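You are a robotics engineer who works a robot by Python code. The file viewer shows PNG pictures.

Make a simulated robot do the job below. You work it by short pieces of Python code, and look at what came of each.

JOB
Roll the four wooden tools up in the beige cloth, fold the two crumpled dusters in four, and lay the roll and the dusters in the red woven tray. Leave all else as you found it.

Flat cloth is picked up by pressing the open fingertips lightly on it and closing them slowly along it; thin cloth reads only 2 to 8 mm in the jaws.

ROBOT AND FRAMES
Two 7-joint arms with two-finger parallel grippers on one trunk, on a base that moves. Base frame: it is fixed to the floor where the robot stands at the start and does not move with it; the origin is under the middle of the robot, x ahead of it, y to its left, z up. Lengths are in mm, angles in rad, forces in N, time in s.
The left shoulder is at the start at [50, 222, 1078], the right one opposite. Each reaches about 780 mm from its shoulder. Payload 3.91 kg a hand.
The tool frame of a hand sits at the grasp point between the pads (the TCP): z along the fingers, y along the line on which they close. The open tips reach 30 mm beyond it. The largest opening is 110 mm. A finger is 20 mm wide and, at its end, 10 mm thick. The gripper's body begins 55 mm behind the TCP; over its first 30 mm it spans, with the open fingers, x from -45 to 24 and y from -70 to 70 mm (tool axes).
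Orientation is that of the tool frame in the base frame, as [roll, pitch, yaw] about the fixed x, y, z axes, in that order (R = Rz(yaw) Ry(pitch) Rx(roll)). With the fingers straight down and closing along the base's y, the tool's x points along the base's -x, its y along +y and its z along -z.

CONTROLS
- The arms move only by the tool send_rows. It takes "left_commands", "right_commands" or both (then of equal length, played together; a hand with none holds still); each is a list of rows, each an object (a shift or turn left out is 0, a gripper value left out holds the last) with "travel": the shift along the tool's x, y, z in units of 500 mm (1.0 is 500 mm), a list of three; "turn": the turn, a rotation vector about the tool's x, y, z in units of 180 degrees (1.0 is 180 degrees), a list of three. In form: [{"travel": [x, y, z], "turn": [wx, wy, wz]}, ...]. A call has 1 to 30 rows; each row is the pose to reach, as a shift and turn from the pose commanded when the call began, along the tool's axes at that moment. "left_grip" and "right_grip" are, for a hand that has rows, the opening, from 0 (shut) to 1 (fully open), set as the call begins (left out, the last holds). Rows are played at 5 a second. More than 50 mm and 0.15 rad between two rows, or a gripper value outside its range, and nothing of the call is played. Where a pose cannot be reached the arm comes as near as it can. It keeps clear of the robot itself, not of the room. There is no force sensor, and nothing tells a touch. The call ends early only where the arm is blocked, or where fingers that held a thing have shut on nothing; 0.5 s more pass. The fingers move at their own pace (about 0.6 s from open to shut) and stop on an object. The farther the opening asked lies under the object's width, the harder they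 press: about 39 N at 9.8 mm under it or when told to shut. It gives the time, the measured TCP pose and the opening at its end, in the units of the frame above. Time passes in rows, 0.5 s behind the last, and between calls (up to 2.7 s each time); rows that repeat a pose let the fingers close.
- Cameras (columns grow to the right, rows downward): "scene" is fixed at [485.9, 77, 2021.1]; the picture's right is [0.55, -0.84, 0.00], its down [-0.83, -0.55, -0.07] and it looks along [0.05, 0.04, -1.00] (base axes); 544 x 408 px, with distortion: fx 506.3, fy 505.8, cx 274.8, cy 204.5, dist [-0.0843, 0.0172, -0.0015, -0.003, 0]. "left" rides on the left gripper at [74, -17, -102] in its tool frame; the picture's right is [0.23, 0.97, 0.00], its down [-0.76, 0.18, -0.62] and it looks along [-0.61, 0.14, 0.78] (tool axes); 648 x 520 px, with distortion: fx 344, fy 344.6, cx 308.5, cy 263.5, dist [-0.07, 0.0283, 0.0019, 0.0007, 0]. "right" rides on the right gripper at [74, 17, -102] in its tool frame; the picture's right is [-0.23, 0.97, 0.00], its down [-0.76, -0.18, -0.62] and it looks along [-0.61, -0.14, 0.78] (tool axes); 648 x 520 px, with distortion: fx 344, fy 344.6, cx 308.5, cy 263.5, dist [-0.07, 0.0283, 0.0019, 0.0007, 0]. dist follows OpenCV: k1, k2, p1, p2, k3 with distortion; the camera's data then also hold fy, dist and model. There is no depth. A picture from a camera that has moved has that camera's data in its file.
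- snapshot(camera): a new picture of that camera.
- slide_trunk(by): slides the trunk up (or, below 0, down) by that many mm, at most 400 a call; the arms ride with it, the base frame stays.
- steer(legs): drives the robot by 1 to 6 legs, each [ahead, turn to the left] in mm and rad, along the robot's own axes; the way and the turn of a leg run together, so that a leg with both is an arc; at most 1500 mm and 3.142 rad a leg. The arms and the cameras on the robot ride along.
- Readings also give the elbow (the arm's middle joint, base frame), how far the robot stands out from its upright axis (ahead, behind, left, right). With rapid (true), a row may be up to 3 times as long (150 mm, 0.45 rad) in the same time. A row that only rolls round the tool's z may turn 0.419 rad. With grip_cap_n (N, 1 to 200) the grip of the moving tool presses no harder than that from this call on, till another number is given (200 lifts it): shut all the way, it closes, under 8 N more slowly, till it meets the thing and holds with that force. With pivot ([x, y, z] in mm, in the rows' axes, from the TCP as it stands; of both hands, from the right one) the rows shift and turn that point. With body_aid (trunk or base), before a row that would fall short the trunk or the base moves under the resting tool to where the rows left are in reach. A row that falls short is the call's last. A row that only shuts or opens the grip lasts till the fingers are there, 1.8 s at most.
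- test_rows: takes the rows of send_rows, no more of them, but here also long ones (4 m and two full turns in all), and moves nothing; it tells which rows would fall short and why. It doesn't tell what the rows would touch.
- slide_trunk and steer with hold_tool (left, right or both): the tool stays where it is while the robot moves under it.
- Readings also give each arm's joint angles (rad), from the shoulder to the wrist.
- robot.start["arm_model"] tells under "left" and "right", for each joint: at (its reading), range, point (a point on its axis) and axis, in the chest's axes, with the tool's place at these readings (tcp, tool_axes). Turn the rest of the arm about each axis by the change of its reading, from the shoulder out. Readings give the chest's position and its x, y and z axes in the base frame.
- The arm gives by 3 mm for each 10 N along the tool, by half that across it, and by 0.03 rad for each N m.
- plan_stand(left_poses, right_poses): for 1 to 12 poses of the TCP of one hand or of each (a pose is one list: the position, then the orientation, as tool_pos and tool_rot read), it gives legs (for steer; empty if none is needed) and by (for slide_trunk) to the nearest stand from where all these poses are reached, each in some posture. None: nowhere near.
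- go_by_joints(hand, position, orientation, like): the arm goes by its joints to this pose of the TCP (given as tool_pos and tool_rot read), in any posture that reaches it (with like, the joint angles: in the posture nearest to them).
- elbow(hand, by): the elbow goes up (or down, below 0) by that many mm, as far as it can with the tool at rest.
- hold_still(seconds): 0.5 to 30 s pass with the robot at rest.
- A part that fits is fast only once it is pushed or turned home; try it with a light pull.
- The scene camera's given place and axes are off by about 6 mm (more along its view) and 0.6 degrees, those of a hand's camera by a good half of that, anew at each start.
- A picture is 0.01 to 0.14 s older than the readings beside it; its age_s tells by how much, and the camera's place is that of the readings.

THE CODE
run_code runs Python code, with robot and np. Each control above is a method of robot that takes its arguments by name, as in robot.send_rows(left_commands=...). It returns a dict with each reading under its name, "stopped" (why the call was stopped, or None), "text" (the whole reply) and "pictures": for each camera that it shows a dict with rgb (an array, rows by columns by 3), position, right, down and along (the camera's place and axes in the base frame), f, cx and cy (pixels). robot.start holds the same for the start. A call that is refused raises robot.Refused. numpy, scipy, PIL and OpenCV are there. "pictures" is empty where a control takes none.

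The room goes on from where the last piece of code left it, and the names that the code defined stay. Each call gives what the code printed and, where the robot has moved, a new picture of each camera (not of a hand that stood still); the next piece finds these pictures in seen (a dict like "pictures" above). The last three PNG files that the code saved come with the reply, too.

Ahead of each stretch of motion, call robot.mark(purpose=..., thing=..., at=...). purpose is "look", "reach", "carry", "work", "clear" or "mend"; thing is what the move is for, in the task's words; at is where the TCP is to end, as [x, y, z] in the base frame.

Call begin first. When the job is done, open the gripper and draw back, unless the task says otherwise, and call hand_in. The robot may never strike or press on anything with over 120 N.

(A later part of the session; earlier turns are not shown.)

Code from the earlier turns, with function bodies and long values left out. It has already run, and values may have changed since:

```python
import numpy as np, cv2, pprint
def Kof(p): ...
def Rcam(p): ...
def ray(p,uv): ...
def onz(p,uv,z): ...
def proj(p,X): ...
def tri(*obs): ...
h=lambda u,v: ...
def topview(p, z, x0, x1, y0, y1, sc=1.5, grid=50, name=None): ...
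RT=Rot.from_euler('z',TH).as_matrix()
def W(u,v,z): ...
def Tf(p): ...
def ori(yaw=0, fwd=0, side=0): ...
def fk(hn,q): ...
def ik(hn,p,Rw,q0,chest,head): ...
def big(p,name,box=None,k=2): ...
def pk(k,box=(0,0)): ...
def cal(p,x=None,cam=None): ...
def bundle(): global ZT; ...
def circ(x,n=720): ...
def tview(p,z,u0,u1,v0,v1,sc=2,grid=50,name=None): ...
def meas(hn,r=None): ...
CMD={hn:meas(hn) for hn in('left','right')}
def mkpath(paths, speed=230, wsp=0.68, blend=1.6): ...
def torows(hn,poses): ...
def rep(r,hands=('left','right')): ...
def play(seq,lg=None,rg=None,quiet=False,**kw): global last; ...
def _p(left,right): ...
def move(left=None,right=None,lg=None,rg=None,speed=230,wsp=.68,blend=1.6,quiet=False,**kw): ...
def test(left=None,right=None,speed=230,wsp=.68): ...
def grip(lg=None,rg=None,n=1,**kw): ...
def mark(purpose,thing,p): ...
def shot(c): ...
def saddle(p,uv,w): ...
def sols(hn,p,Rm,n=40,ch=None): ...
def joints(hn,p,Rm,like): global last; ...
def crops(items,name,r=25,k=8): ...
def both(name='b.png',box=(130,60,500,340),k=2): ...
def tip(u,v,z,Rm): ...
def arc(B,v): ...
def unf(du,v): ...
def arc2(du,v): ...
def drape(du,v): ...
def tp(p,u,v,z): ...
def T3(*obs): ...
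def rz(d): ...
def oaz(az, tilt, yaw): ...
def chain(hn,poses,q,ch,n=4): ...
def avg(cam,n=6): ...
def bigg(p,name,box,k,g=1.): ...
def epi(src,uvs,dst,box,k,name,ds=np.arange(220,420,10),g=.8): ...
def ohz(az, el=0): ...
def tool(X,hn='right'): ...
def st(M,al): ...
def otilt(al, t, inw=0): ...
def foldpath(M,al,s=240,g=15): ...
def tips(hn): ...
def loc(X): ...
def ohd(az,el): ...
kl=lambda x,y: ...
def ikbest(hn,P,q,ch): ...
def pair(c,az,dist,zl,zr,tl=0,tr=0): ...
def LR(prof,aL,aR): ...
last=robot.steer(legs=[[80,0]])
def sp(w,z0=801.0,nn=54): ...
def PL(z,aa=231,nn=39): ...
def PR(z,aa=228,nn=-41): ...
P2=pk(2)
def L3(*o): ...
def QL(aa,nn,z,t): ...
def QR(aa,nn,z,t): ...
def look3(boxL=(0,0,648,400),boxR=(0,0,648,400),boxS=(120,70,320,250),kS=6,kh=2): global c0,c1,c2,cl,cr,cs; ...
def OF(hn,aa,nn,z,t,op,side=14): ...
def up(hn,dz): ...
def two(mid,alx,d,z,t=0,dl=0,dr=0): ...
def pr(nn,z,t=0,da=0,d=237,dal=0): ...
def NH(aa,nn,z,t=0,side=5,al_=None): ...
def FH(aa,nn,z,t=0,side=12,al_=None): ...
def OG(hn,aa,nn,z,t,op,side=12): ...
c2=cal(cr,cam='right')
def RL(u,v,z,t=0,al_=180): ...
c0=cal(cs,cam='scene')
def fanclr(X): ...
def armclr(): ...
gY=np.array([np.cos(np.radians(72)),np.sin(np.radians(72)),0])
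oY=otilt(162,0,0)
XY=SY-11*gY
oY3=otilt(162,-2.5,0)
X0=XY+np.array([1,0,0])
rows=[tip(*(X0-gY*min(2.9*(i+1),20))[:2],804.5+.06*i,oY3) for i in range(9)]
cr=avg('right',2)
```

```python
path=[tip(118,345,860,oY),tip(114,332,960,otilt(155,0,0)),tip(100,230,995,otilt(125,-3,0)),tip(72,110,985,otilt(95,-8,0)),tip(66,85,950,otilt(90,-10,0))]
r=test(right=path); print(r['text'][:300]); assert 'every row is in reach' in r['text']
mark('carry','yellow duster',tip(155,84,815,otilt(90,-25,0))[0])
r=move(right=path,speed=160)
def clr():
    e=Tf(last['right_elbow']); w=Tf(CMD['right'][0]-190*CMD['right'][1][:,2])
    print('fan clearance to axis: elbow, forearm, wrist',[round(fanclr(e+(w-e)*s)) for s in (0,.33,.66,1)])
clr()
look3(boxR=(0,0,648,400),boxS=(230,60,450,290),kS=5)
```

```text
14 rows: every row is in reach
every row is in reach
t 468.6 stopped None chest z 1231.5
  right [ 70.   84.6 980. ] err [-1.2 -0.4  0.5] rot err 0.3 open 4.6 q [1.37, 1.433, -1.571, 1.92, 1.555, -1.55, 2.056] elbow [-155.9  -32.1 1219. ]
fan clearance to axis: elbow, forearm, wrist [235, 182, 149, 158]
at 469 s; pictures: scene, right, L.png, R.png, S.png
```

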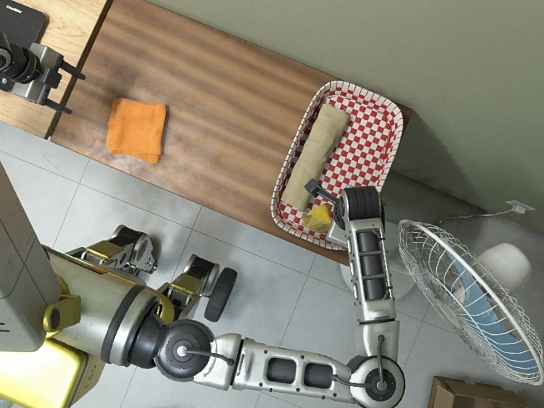

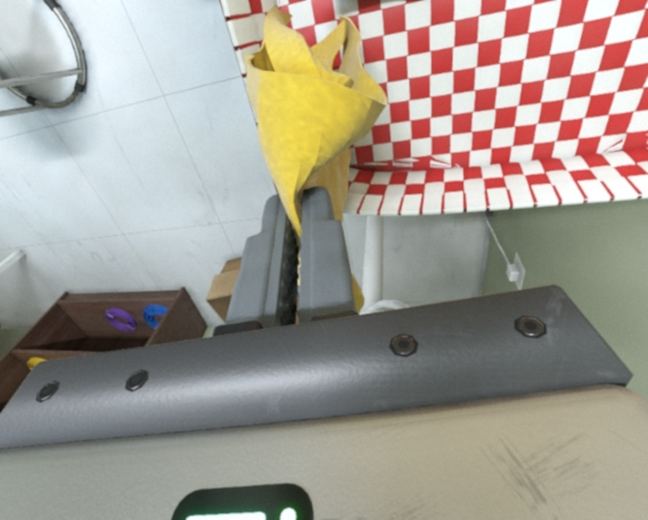

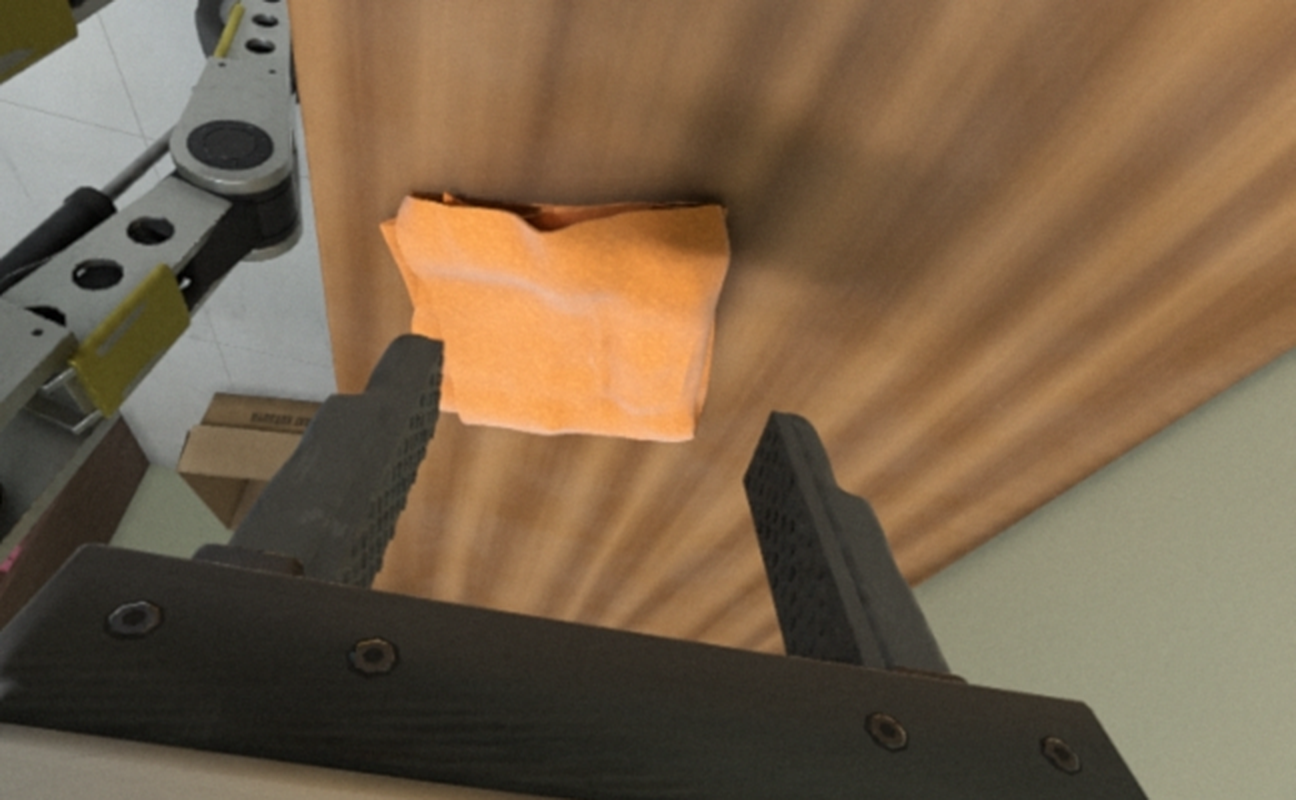

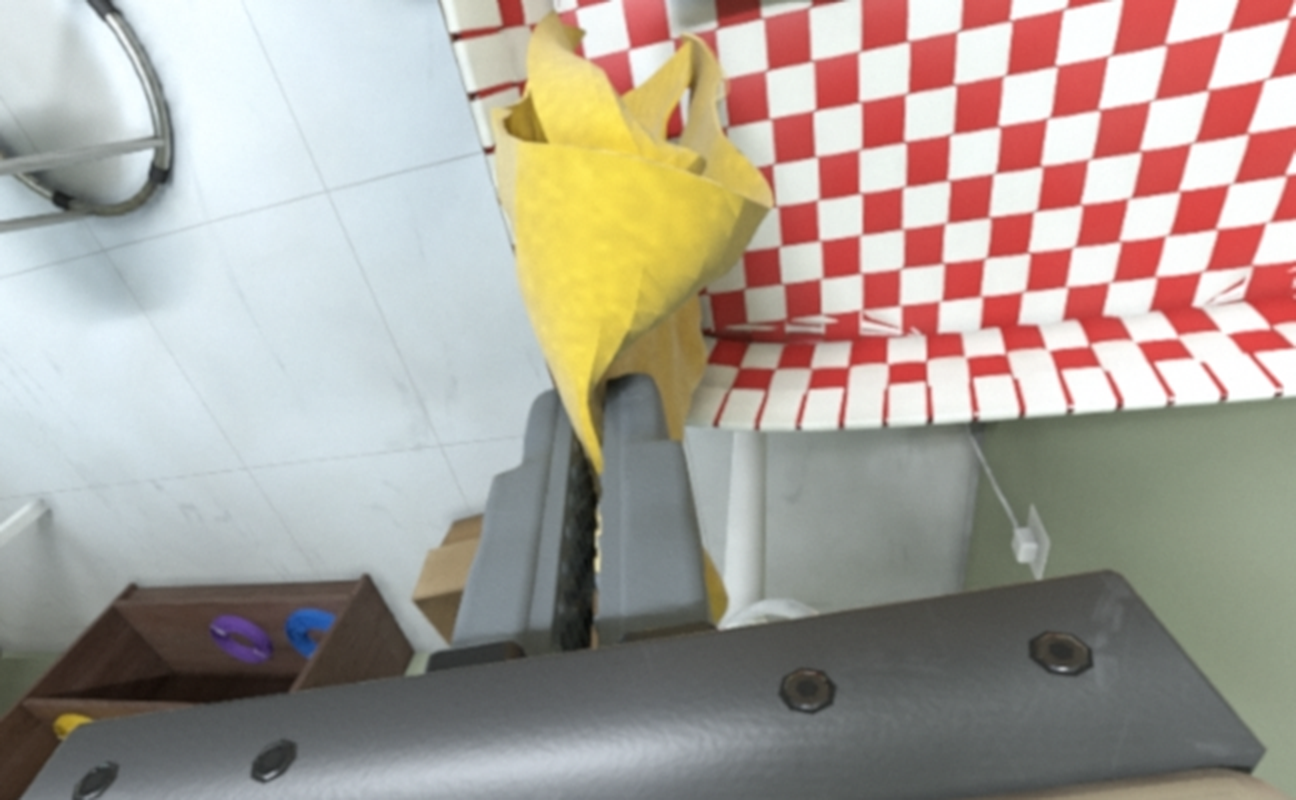

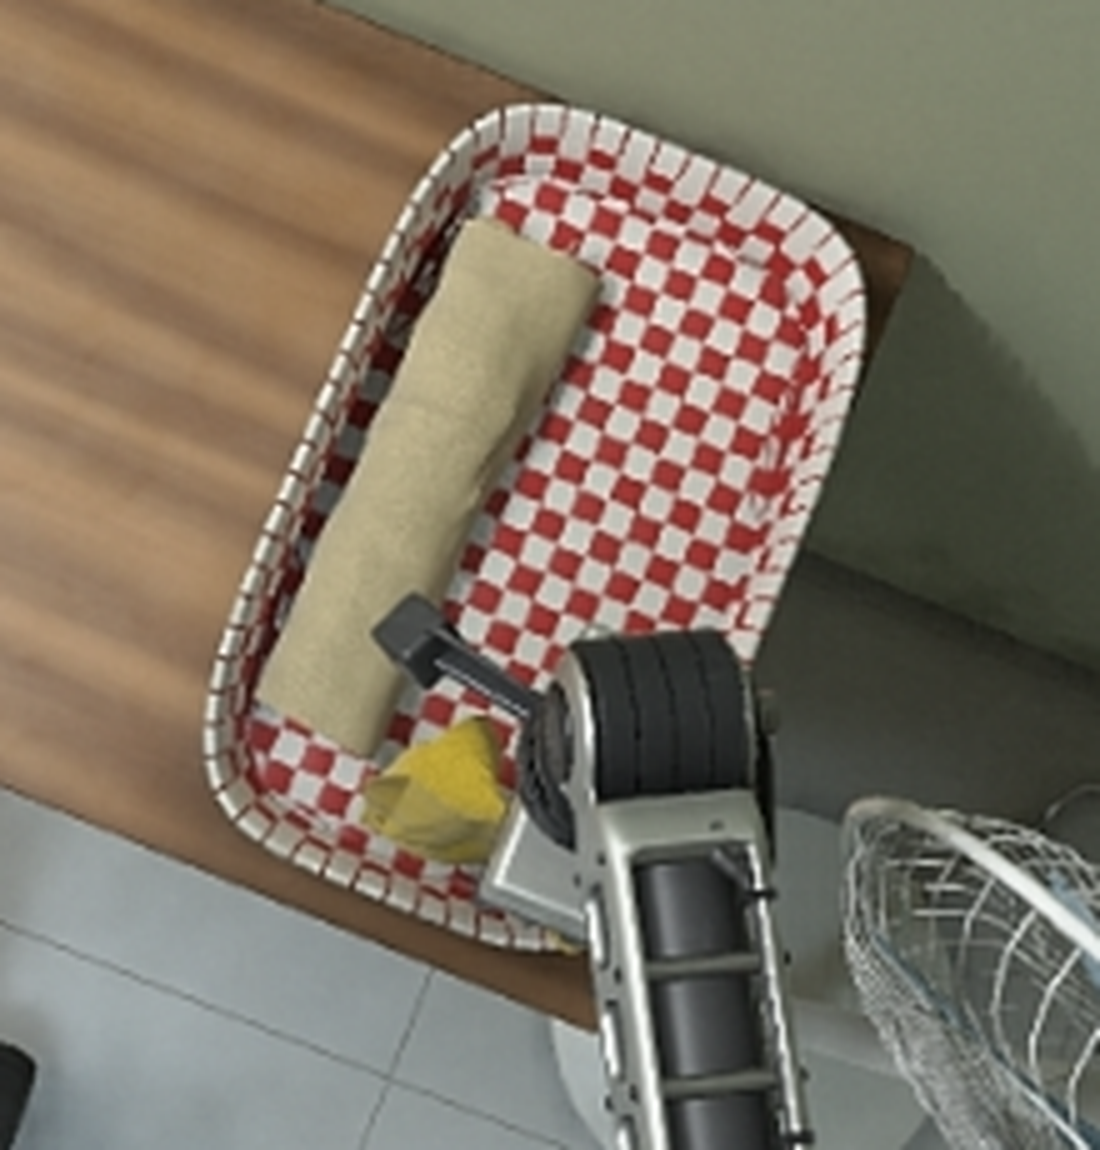

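```python
PS=pk(5,(230,60))
T3((c2,P2(552,12)),(c0,PS(366,790)))
T3((c2,P2(772,205)),(c0,PS(485,716)))
T3((c2,P2(492,110)),(c0,PS(440,862)))
for q in [(690,35),(552,12),(580,30)]:
    o,d=ray(c2,P2(*q)); o=Tf(o); d=d@RT
    print(q,[np.round(o+d*(zz-o[2])/d[2],0).tolist() for zz in (840,860,880)])
print([np.round(Tf(onz(c0,PS(565,947),z))).tolist() for z in (845,870,900)])
```

```text
[ 57.4 154.  886.9] [1.3, 1.3]
[103.2 119.5 943.2] [0.2, 0.2]
[ 39.2 125.  894. ] [14.7, 14.7]
(690, 35) [[83.0, 141.0, 840.0], [85.0, 143.0, 860.0], [87.0, 144.0, 880.0]]
(552, 12) [[45.0, 155.0, 840.0], [51.0, 155.0, 860.0], [56.0, 155.0, 880.0]]
(580, 30) [[52.0, 149.0, 840.0], [57.0, 150.0, 860.0], [62.0, 150.0, 880.0]]
[[26.0, 37.0, 845.0], [26.0, 41.0, 870.0], [25.0, 45.0, 900.0]]
at 469 s; pictures: none, as the robot has not moved
```

```python
def TL(u,v,z,t): return tip(u,v,z,otilt(90,t,0))   # t<0: fingers lean toward the robot
path=[TL(88,85,935,-10),TL(97,84,903,-13),TL(121,84,873,-17),TL(148,84,845,-22),TL(167,84,824,-25),TL(171,84,817,-25)]
r=test(right=path); print(r['text'][:300]); assert 'every row is in reach' in r['text']
r=move(right=path,speed=90); clr()
look3(boxR=(0,0,648,400),boxS=(230,60,450,290),kS=5)
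```

```text
6 rows: every row is in reach
every row is in reach
t 471.9 stopped None chest z 1232.0
  right [182.6  84.  845.1] err [-1.1  0.   0.9] rot err 0.2 open 4.6 q [1.192, 0.728, -1.674, 0.822, 1.646, -1.55, 1.663] elbow [   2.6   76.9 1143. ]
fan clearance to axis: elbow, forearm, wrist [167, 127, 138, 174]
at 472 s; pictures: scene, right, L.png, R.png, S.png
```

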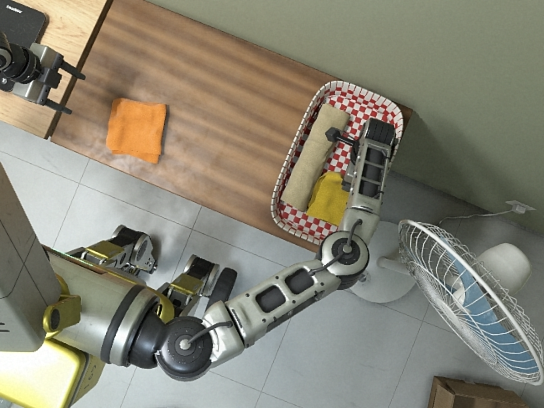

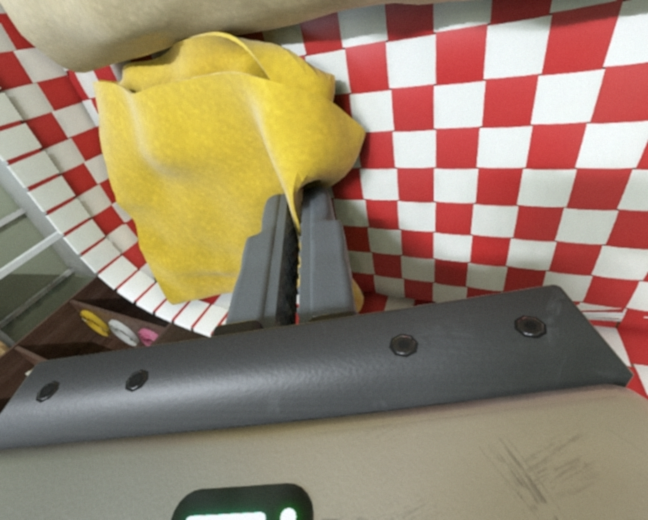

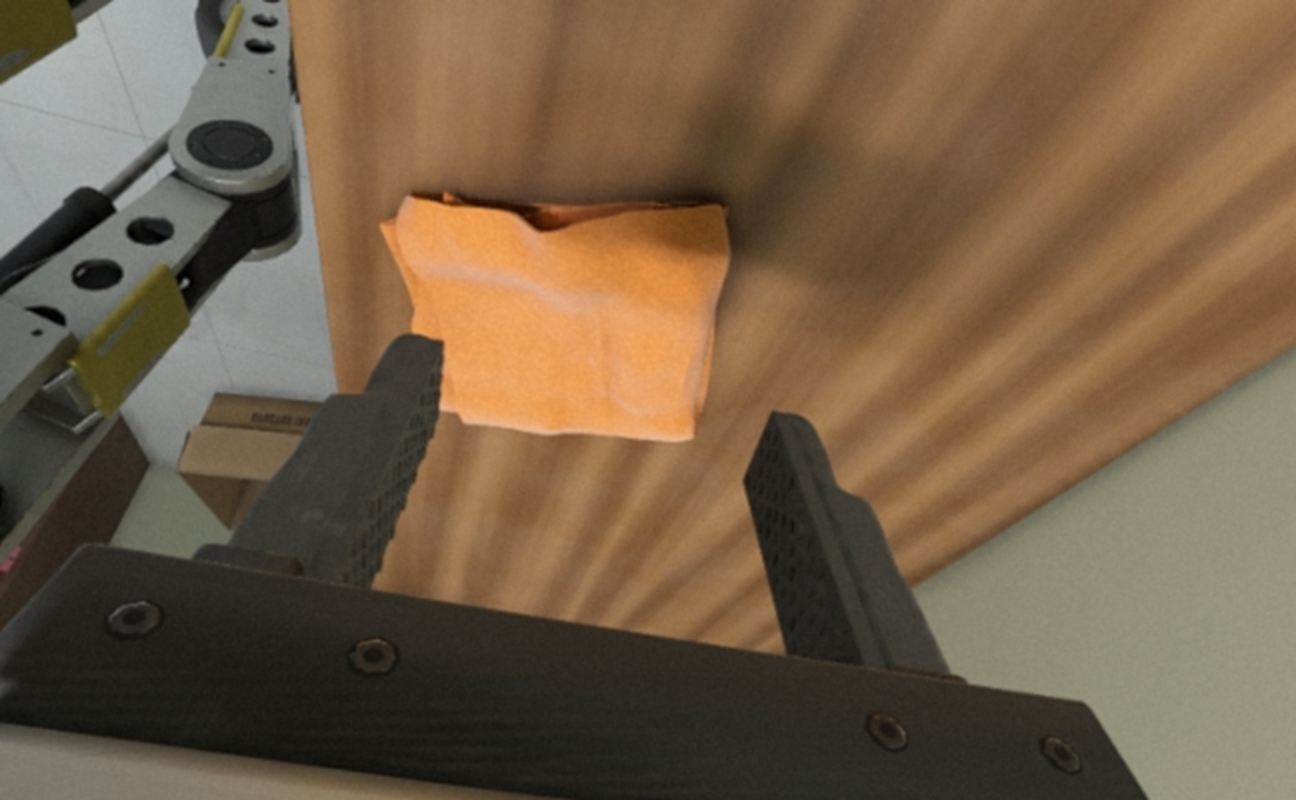

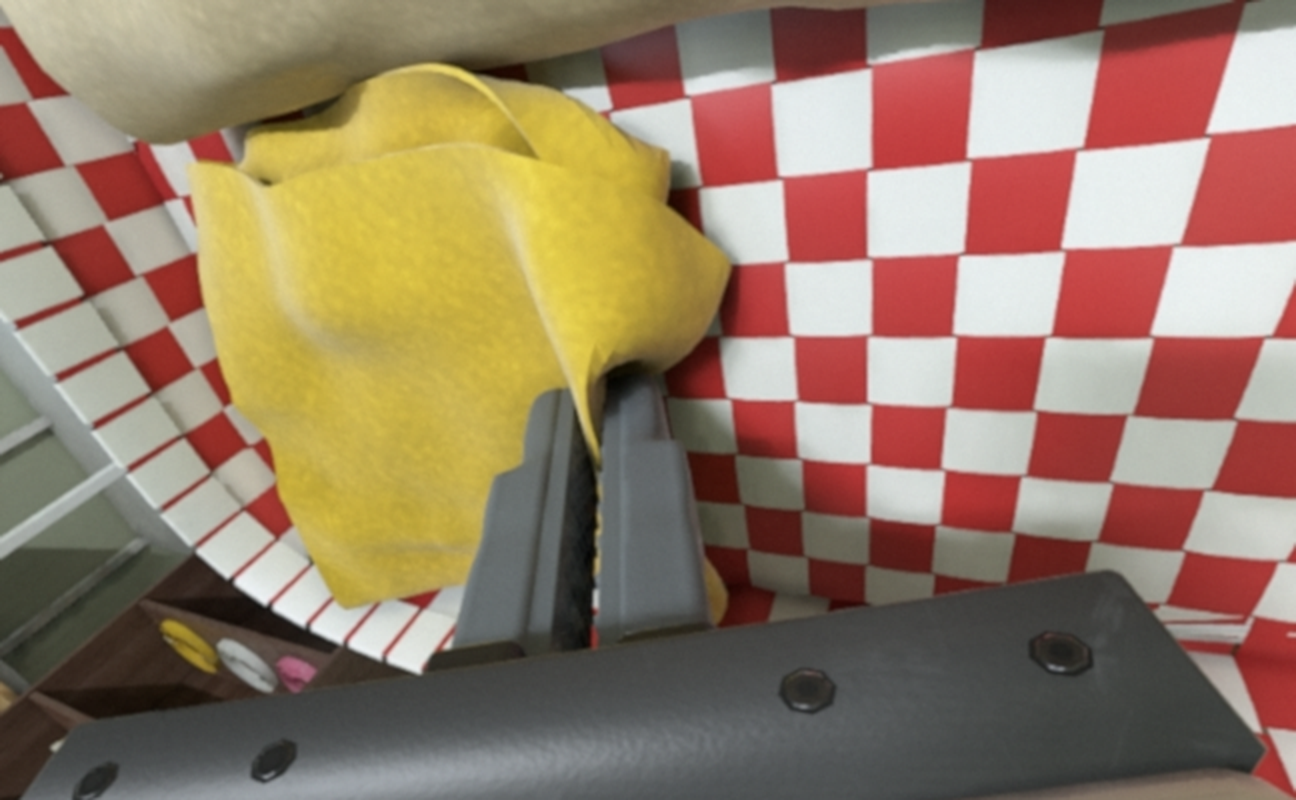

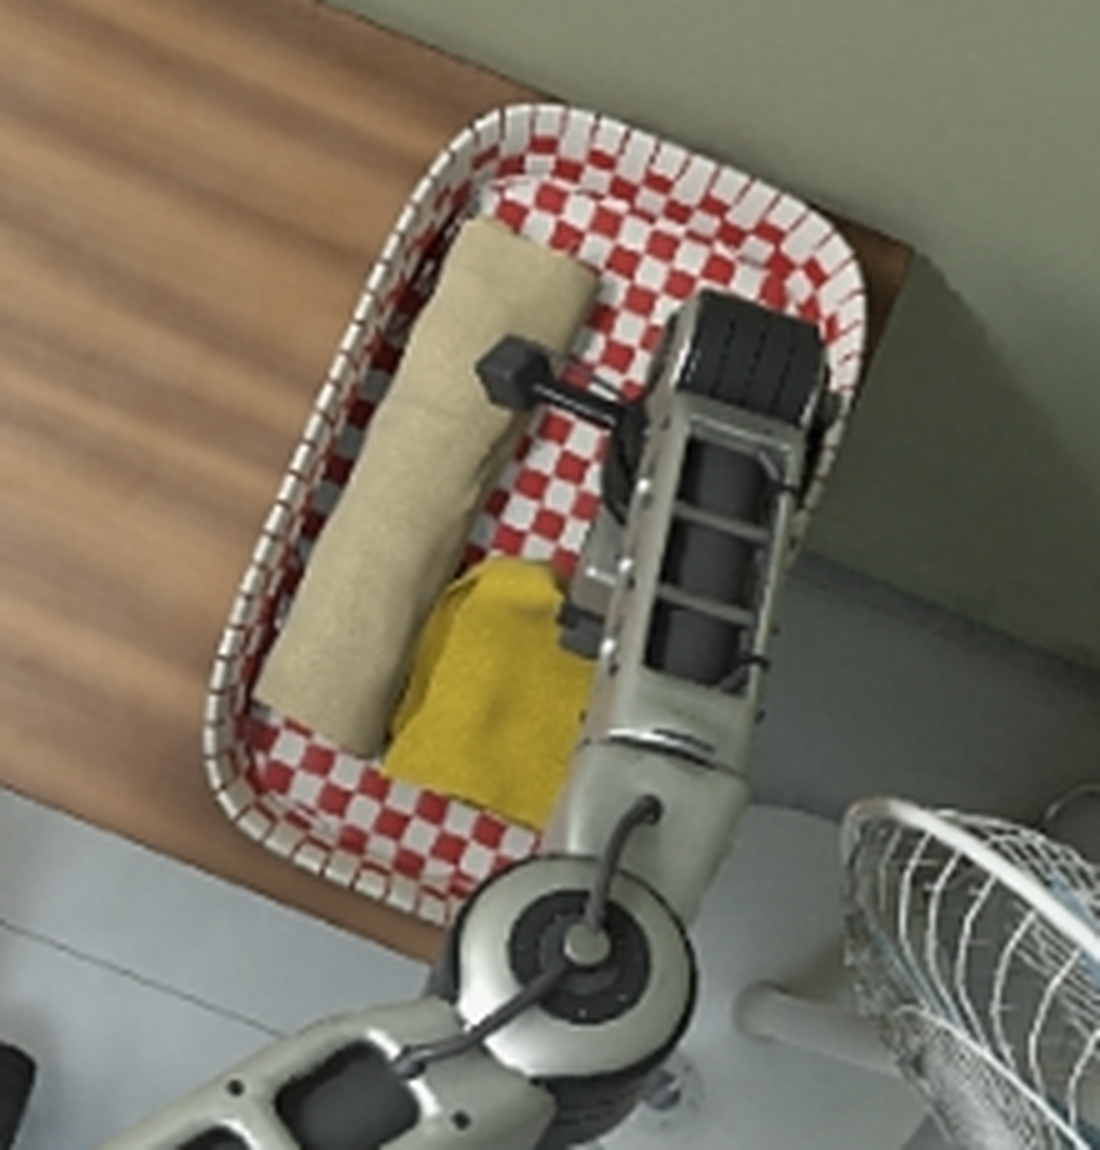

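```python
PSo=pk(5,(70,40))
s1=Tf(onz(c0,PSo(482,322),810)); s2=Tf(onz(c0,PSo(438,618),808)); s3=Tf(onz(c0,PSo(453,572),812)); print(s1,s2,s3)
SO=(s1+s2)/2; dO=(s2-s1)[:2]; alO=np.degrees(np.arctan2(dO[1],dO[0]))%360; print(SO,alO)
gO=np.array([np.cos(np.radians(alO+90)),np.sin(np.radians(alO+90)),0]); print(gO)
mark('clear','yellow duster',TL(185,90,900,-10)[0])
r=play({'right':[TL(172,84,818,-24),TL(175,84,822,-22),TL(180,84,840,-20)]},rg=32)
XO=SO-10*gO
path=[TL(186,88,880,-15),tip(170,200,930,otilt(120,-3,0)),tip(125,420,910,otilt(170,0,0)),tip(XO[0],XO[1],850,otilt(alO,0,0))]
r=test(right=path); print(r['text'][:300]); assert 'every row is in reach' in r['text']
mark('reach','orange duster',path[-1][0])
r=move(right=path,rg=48,speed=220)
look3(boxR=(0,0,648,400),boxS=(230,60,450,290),kS=5)
```

```text
[192.3 561.8 810. ] [ 50.3 525.  808. ] [ 73.5 526.  812. ]
[121.3 543.4 809. ] 194.51500382962686
[ 0.3 -1.   0. ]
t 472.9 stopped None chest z 1231.9
  right [189.9  84.1 868.9] err [-0.4  0.1  0.7] rot err 0.3 open 32.5 q [1.237, 0.815, -1.651, 0.981, 1.618, -1.522, 1.733] elbow [  -9.4   56.8 1159. ]
17 rows: every row is in reach
every row is in reach
t 477.4 stopped None chest z 1232.7
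  right [117.5 552.3 880.6] err [-1.3 -0.7  0.6] rot err 0.3 open 48.5 q [1.265, 0.009, -1.752, 1.408, 1.292, -1.351, 1.21] elbow [  67.6  277.2 1139. ]
at 477 s; pictures: scene, right, L.png, R.png, S.png
```

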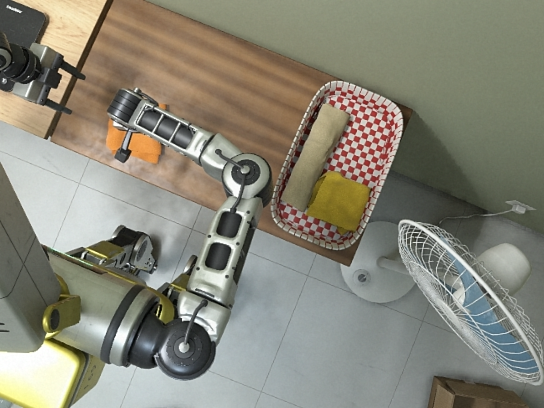

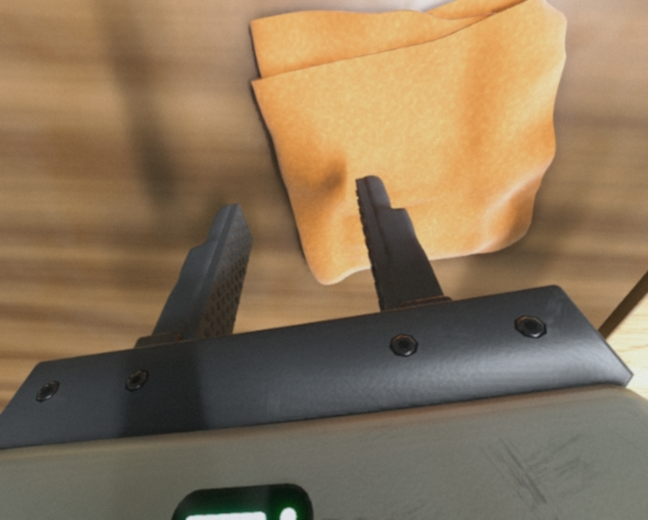

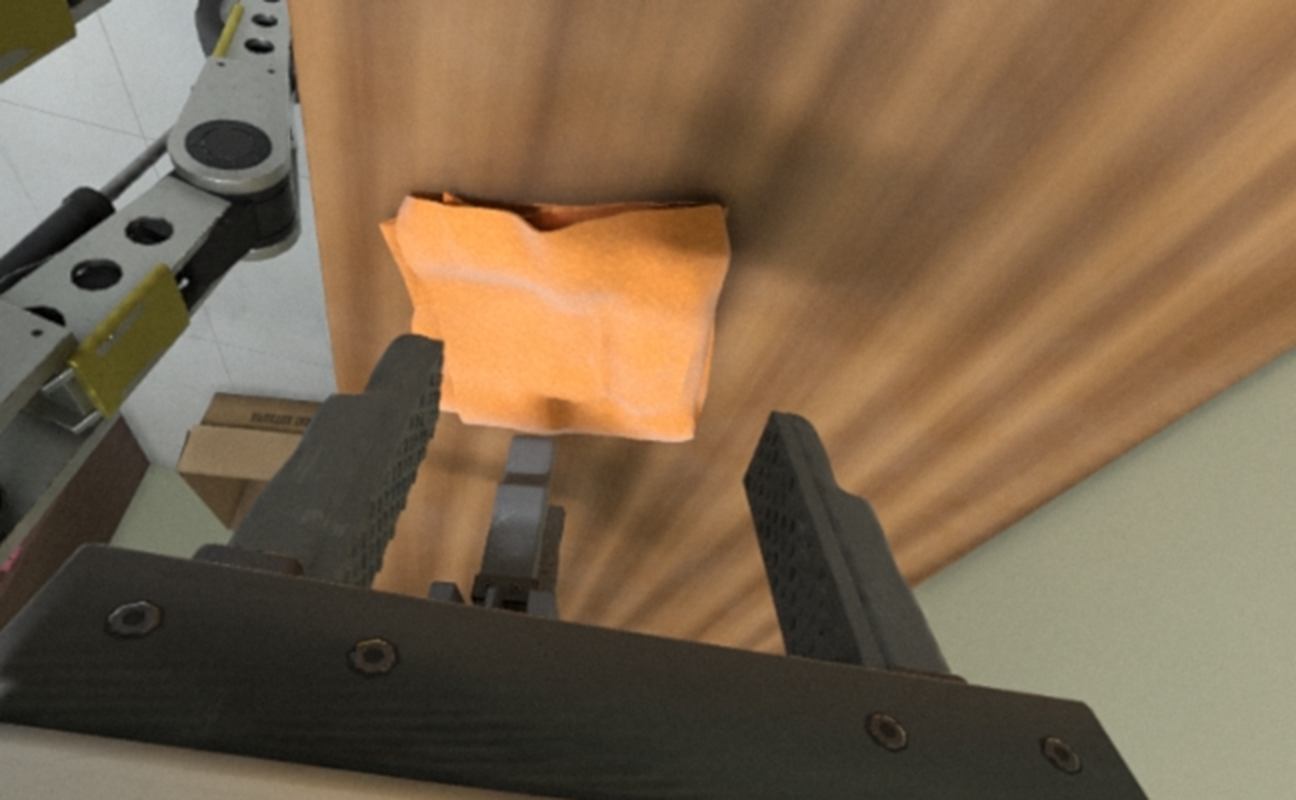

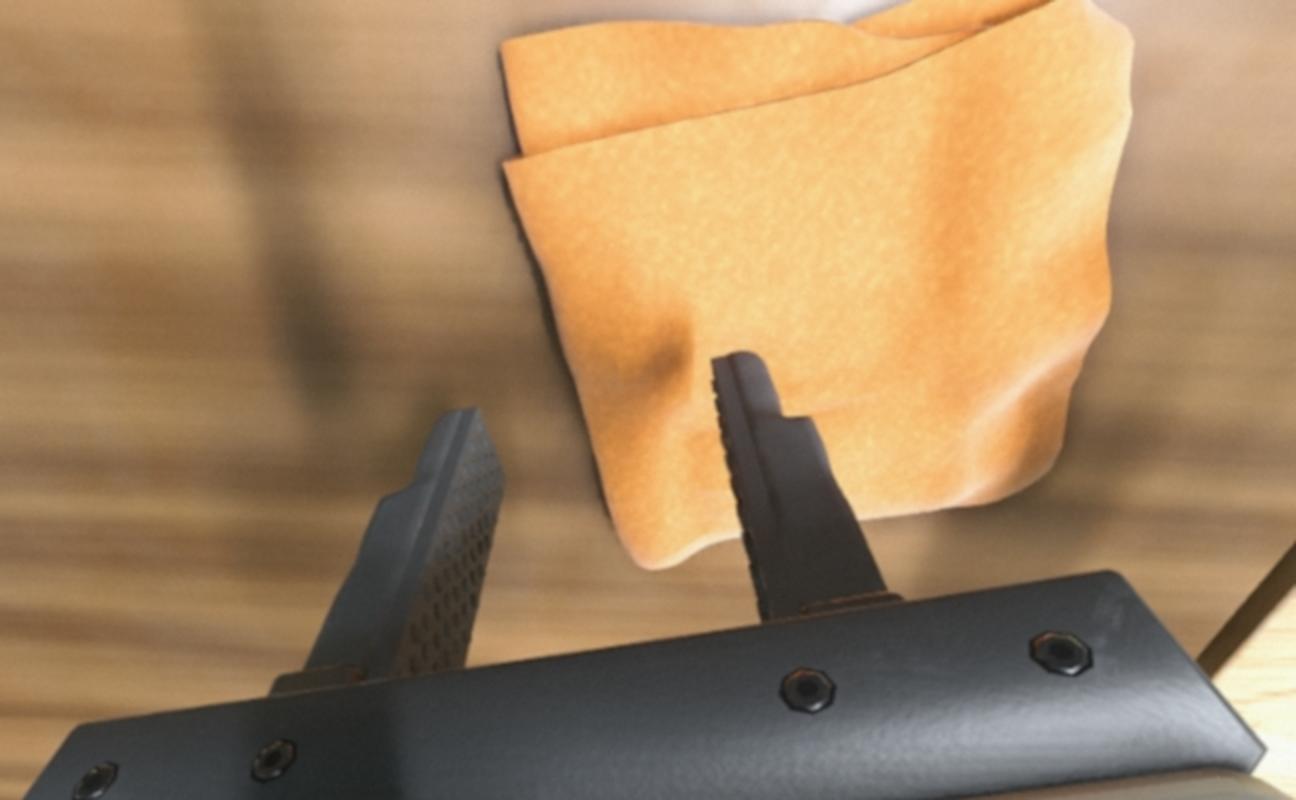

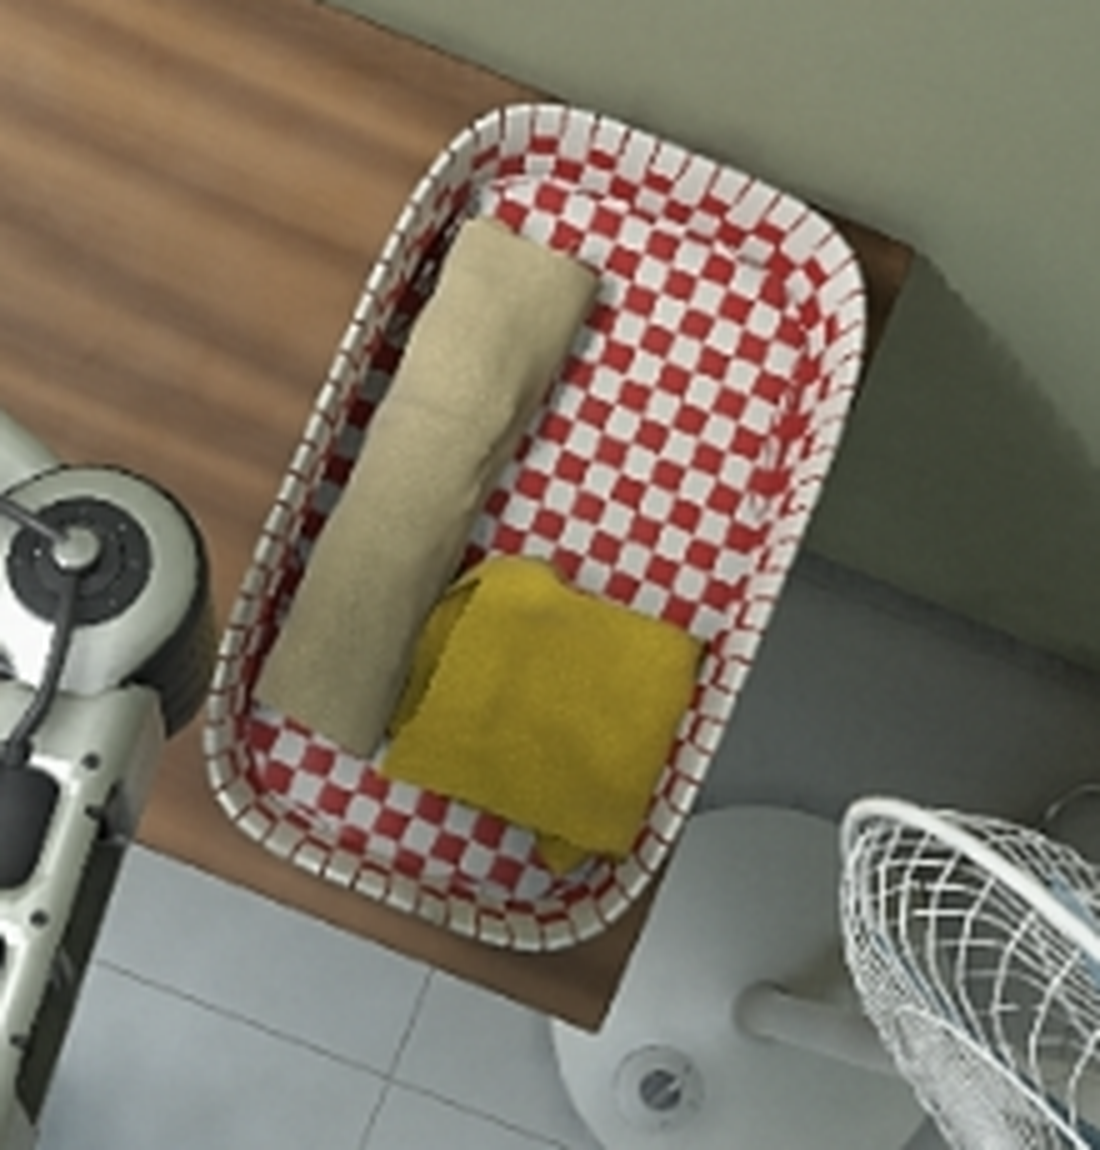

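```python
for q in [(500,45),(503,162),(548,290),(585,420),(625,550)]:
    X=Tf(onz(c2,P2(*q),807)); print(X,(X-XO)@gO)
oO3=otilt(alO,2.5,0)   # fingers lean away from the spine, so the outer finger is the lower
y=oO3[:,1]*np.sign(oO3[:,1]@(RT@gO)); print('outer finger dz',y[2]*24)
XO1=XO+np.array([3,1,0])
r=move(right=[tip(XO1[0],XO1[1],815,oO3),tip(XO1[0],XO1[1],803.3,oO3)],speed=70)
cr=avg('right',2); bigg(cr,'R.png',(0,0,648,400),2)
```

```text
[ 50.9 528.7 807. ] 6.5619704822249565
[ 73.8 527.8 807. ] 13.1987952971233
[103.7 537.2 807. ] 11.599367731374853
[141.4 546.5 807. ] 12.009393961543433
[190.1 559.6 807. ] 11.576804033637819
outer finger dz -1.0468652967680638
t 478.7 stopped None chest z 1232.5
  right [121.1 551.9 833.8] err [-1.  -0.9  0.5] rot err 0.2 open 48.4 q [1.183, 0.003, -1.794, 1.309, 1.257, -1.232, 1.138] elbow [  58.7  278.9 1116. ]
at 479 s; pictures: scene, right, R.png
```

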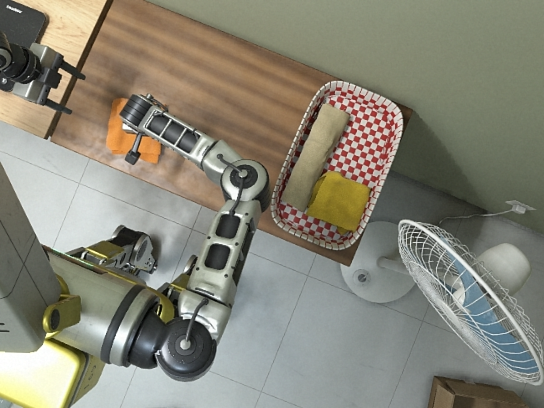

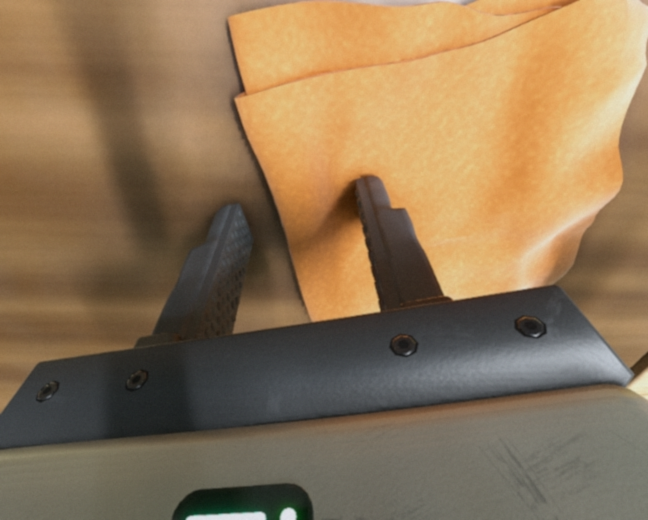

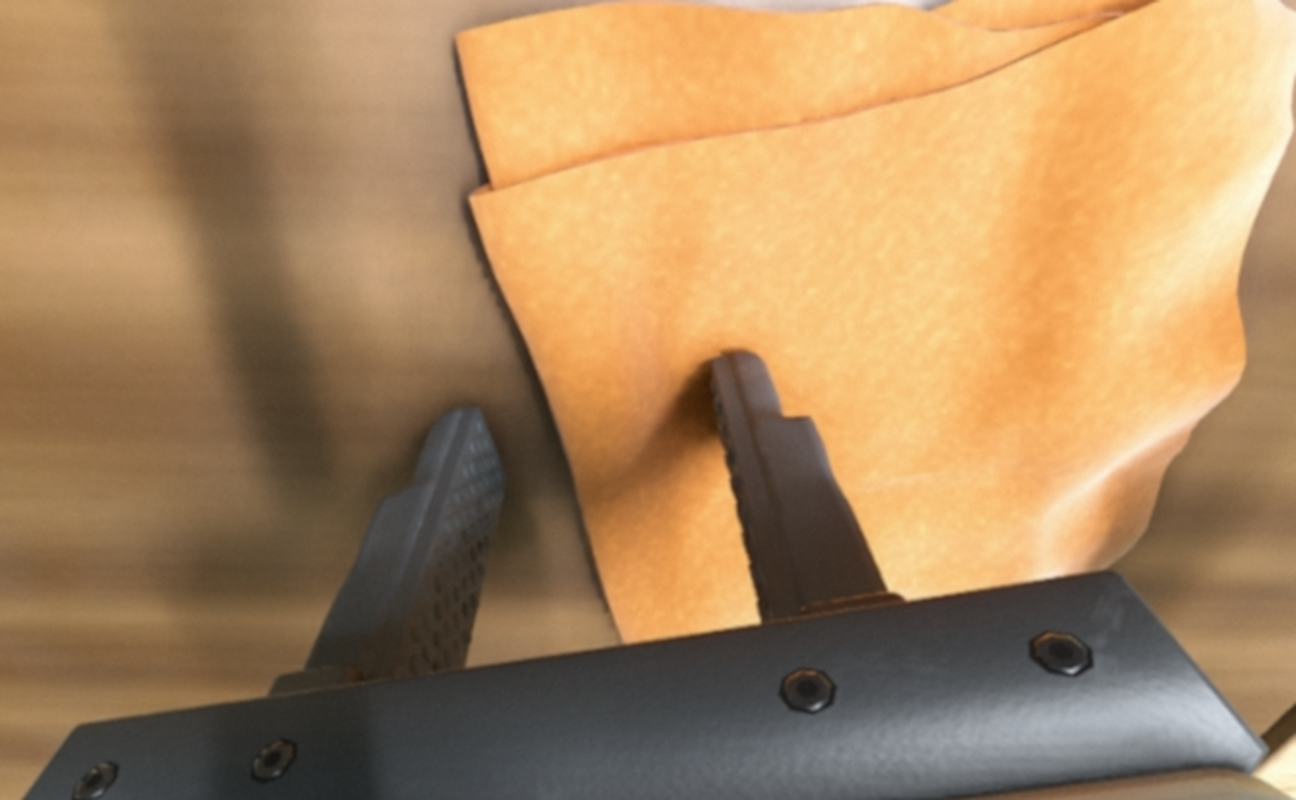

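```python
rows=[tip(*(XO1-gO*min(1.85*(i+1),21.5))[:2],803.1+.03*i,oO3) for i in range(13)]
mark('work','orange duster',rows[-1][0])
r=play({'right':rows},rg=0,grip_cap_n=12)
cr=avg('right',2); bigg(cr,'R.png',(0,0,648,400),2)
```

```text
t 481.9 stopped None chest z 1232.5
  right [116.  573.  834.6] err [-0.7 -0.6  1.2] rot err 0.3 open 9.8 q [1.171, -0.063, -1.787, 1.253, 1.253, -1.243, 1.147] elbow [  55.3  297.9 1113. ]
at 482 s; pictures: scene, right, R.png
```

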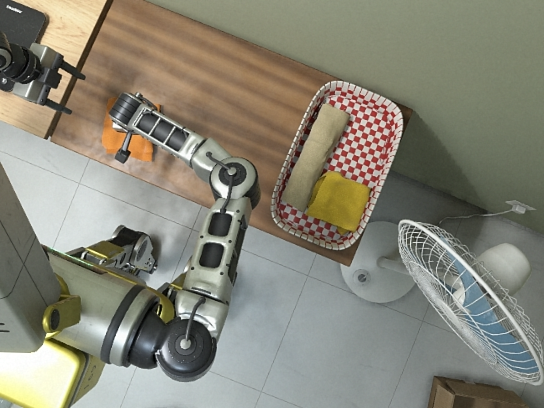

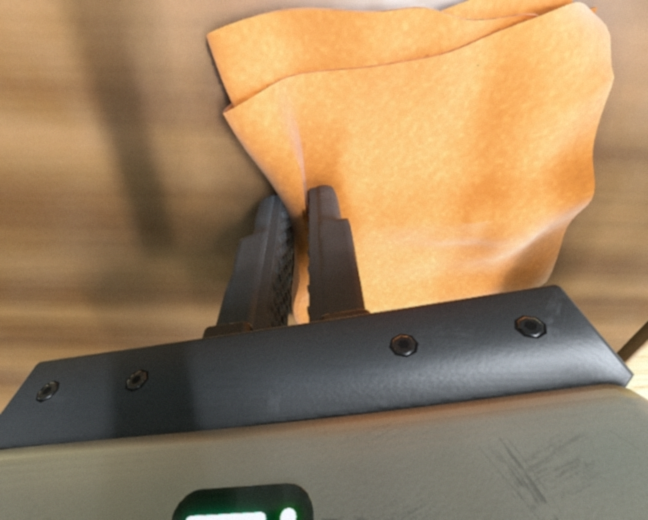

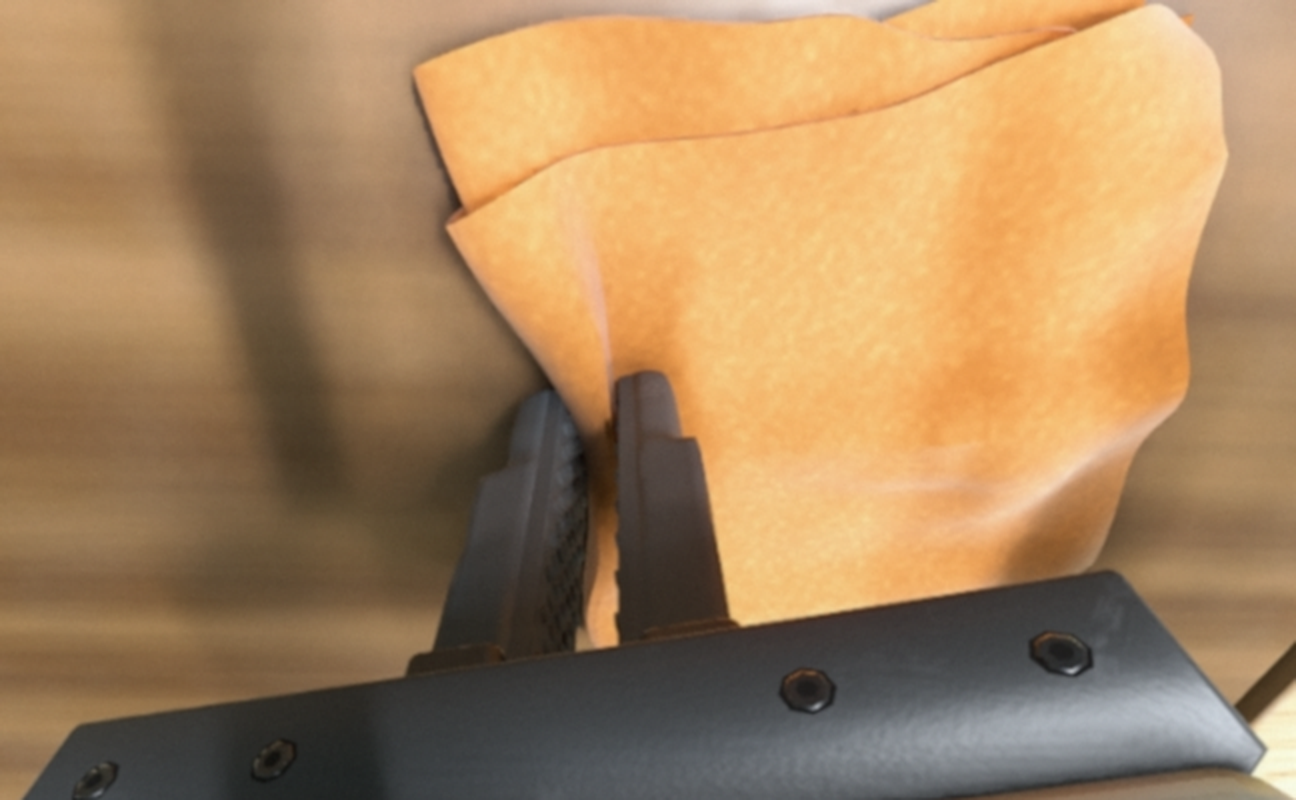

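```python
r=grip(rg=0,grip_cap_n=12,n=1)
print(r['text'] if isinstance(r,dict) else r)
print(tips('right'))
look3()
```

```text
t 482.2 stopped None chest z 1232.5
  right [115.9 573.  834.5] err [-0.8 -0.6  1.1] rot err 0.3 open 9.8 q [1.171, -0.063, -1.787, 1.253, 1.253, -1.243, 1.147] elbow [  55.3  297.9 1113. ]
t: 482.2
left_tool_pos: [497.3, 620.5, 968.2]
left_tool_rot: [-3.142, 0.384, 1.791]
left_opening: 70.4
left_joint angles: [1.477, 1.232, -1.765, 1.967, 1.737, -1.065, -0.899]
left_elbow: [236.0, 823.0, 1218.0]
right_tool_pos: [523.6, 464.6, 834.5]
right_tool_rot: [3.102, 0.0, -2.695]
right_opening: 9.8
right_joint angles: [1.171, -0.063, -1.787, 1.253, 1.253, -1.243, 1.147]
right_elbow: [516.0, 183.0, 1113.0]
right joints allow a turn about the tool's z of: [1.92, -4.189]
trunk travel left (down, up): [-475.0, 8.0]
robot x, y, heading: [164.6, 299.8, 0.191]
stands out: [440.0, 290.0, 560.0, 290.0]
chest position: [166.0, 303.6, 1232.5]
chest axes: [[0.9821, 0.1886, 0.0001], [-0.1886, 0.9821, 0.0001], [-0.0001, -0.0001, 1.0]]
[116.4 574.9 803.5]
at 482 s; pictures: scene, L.png, R.png, S.png
```

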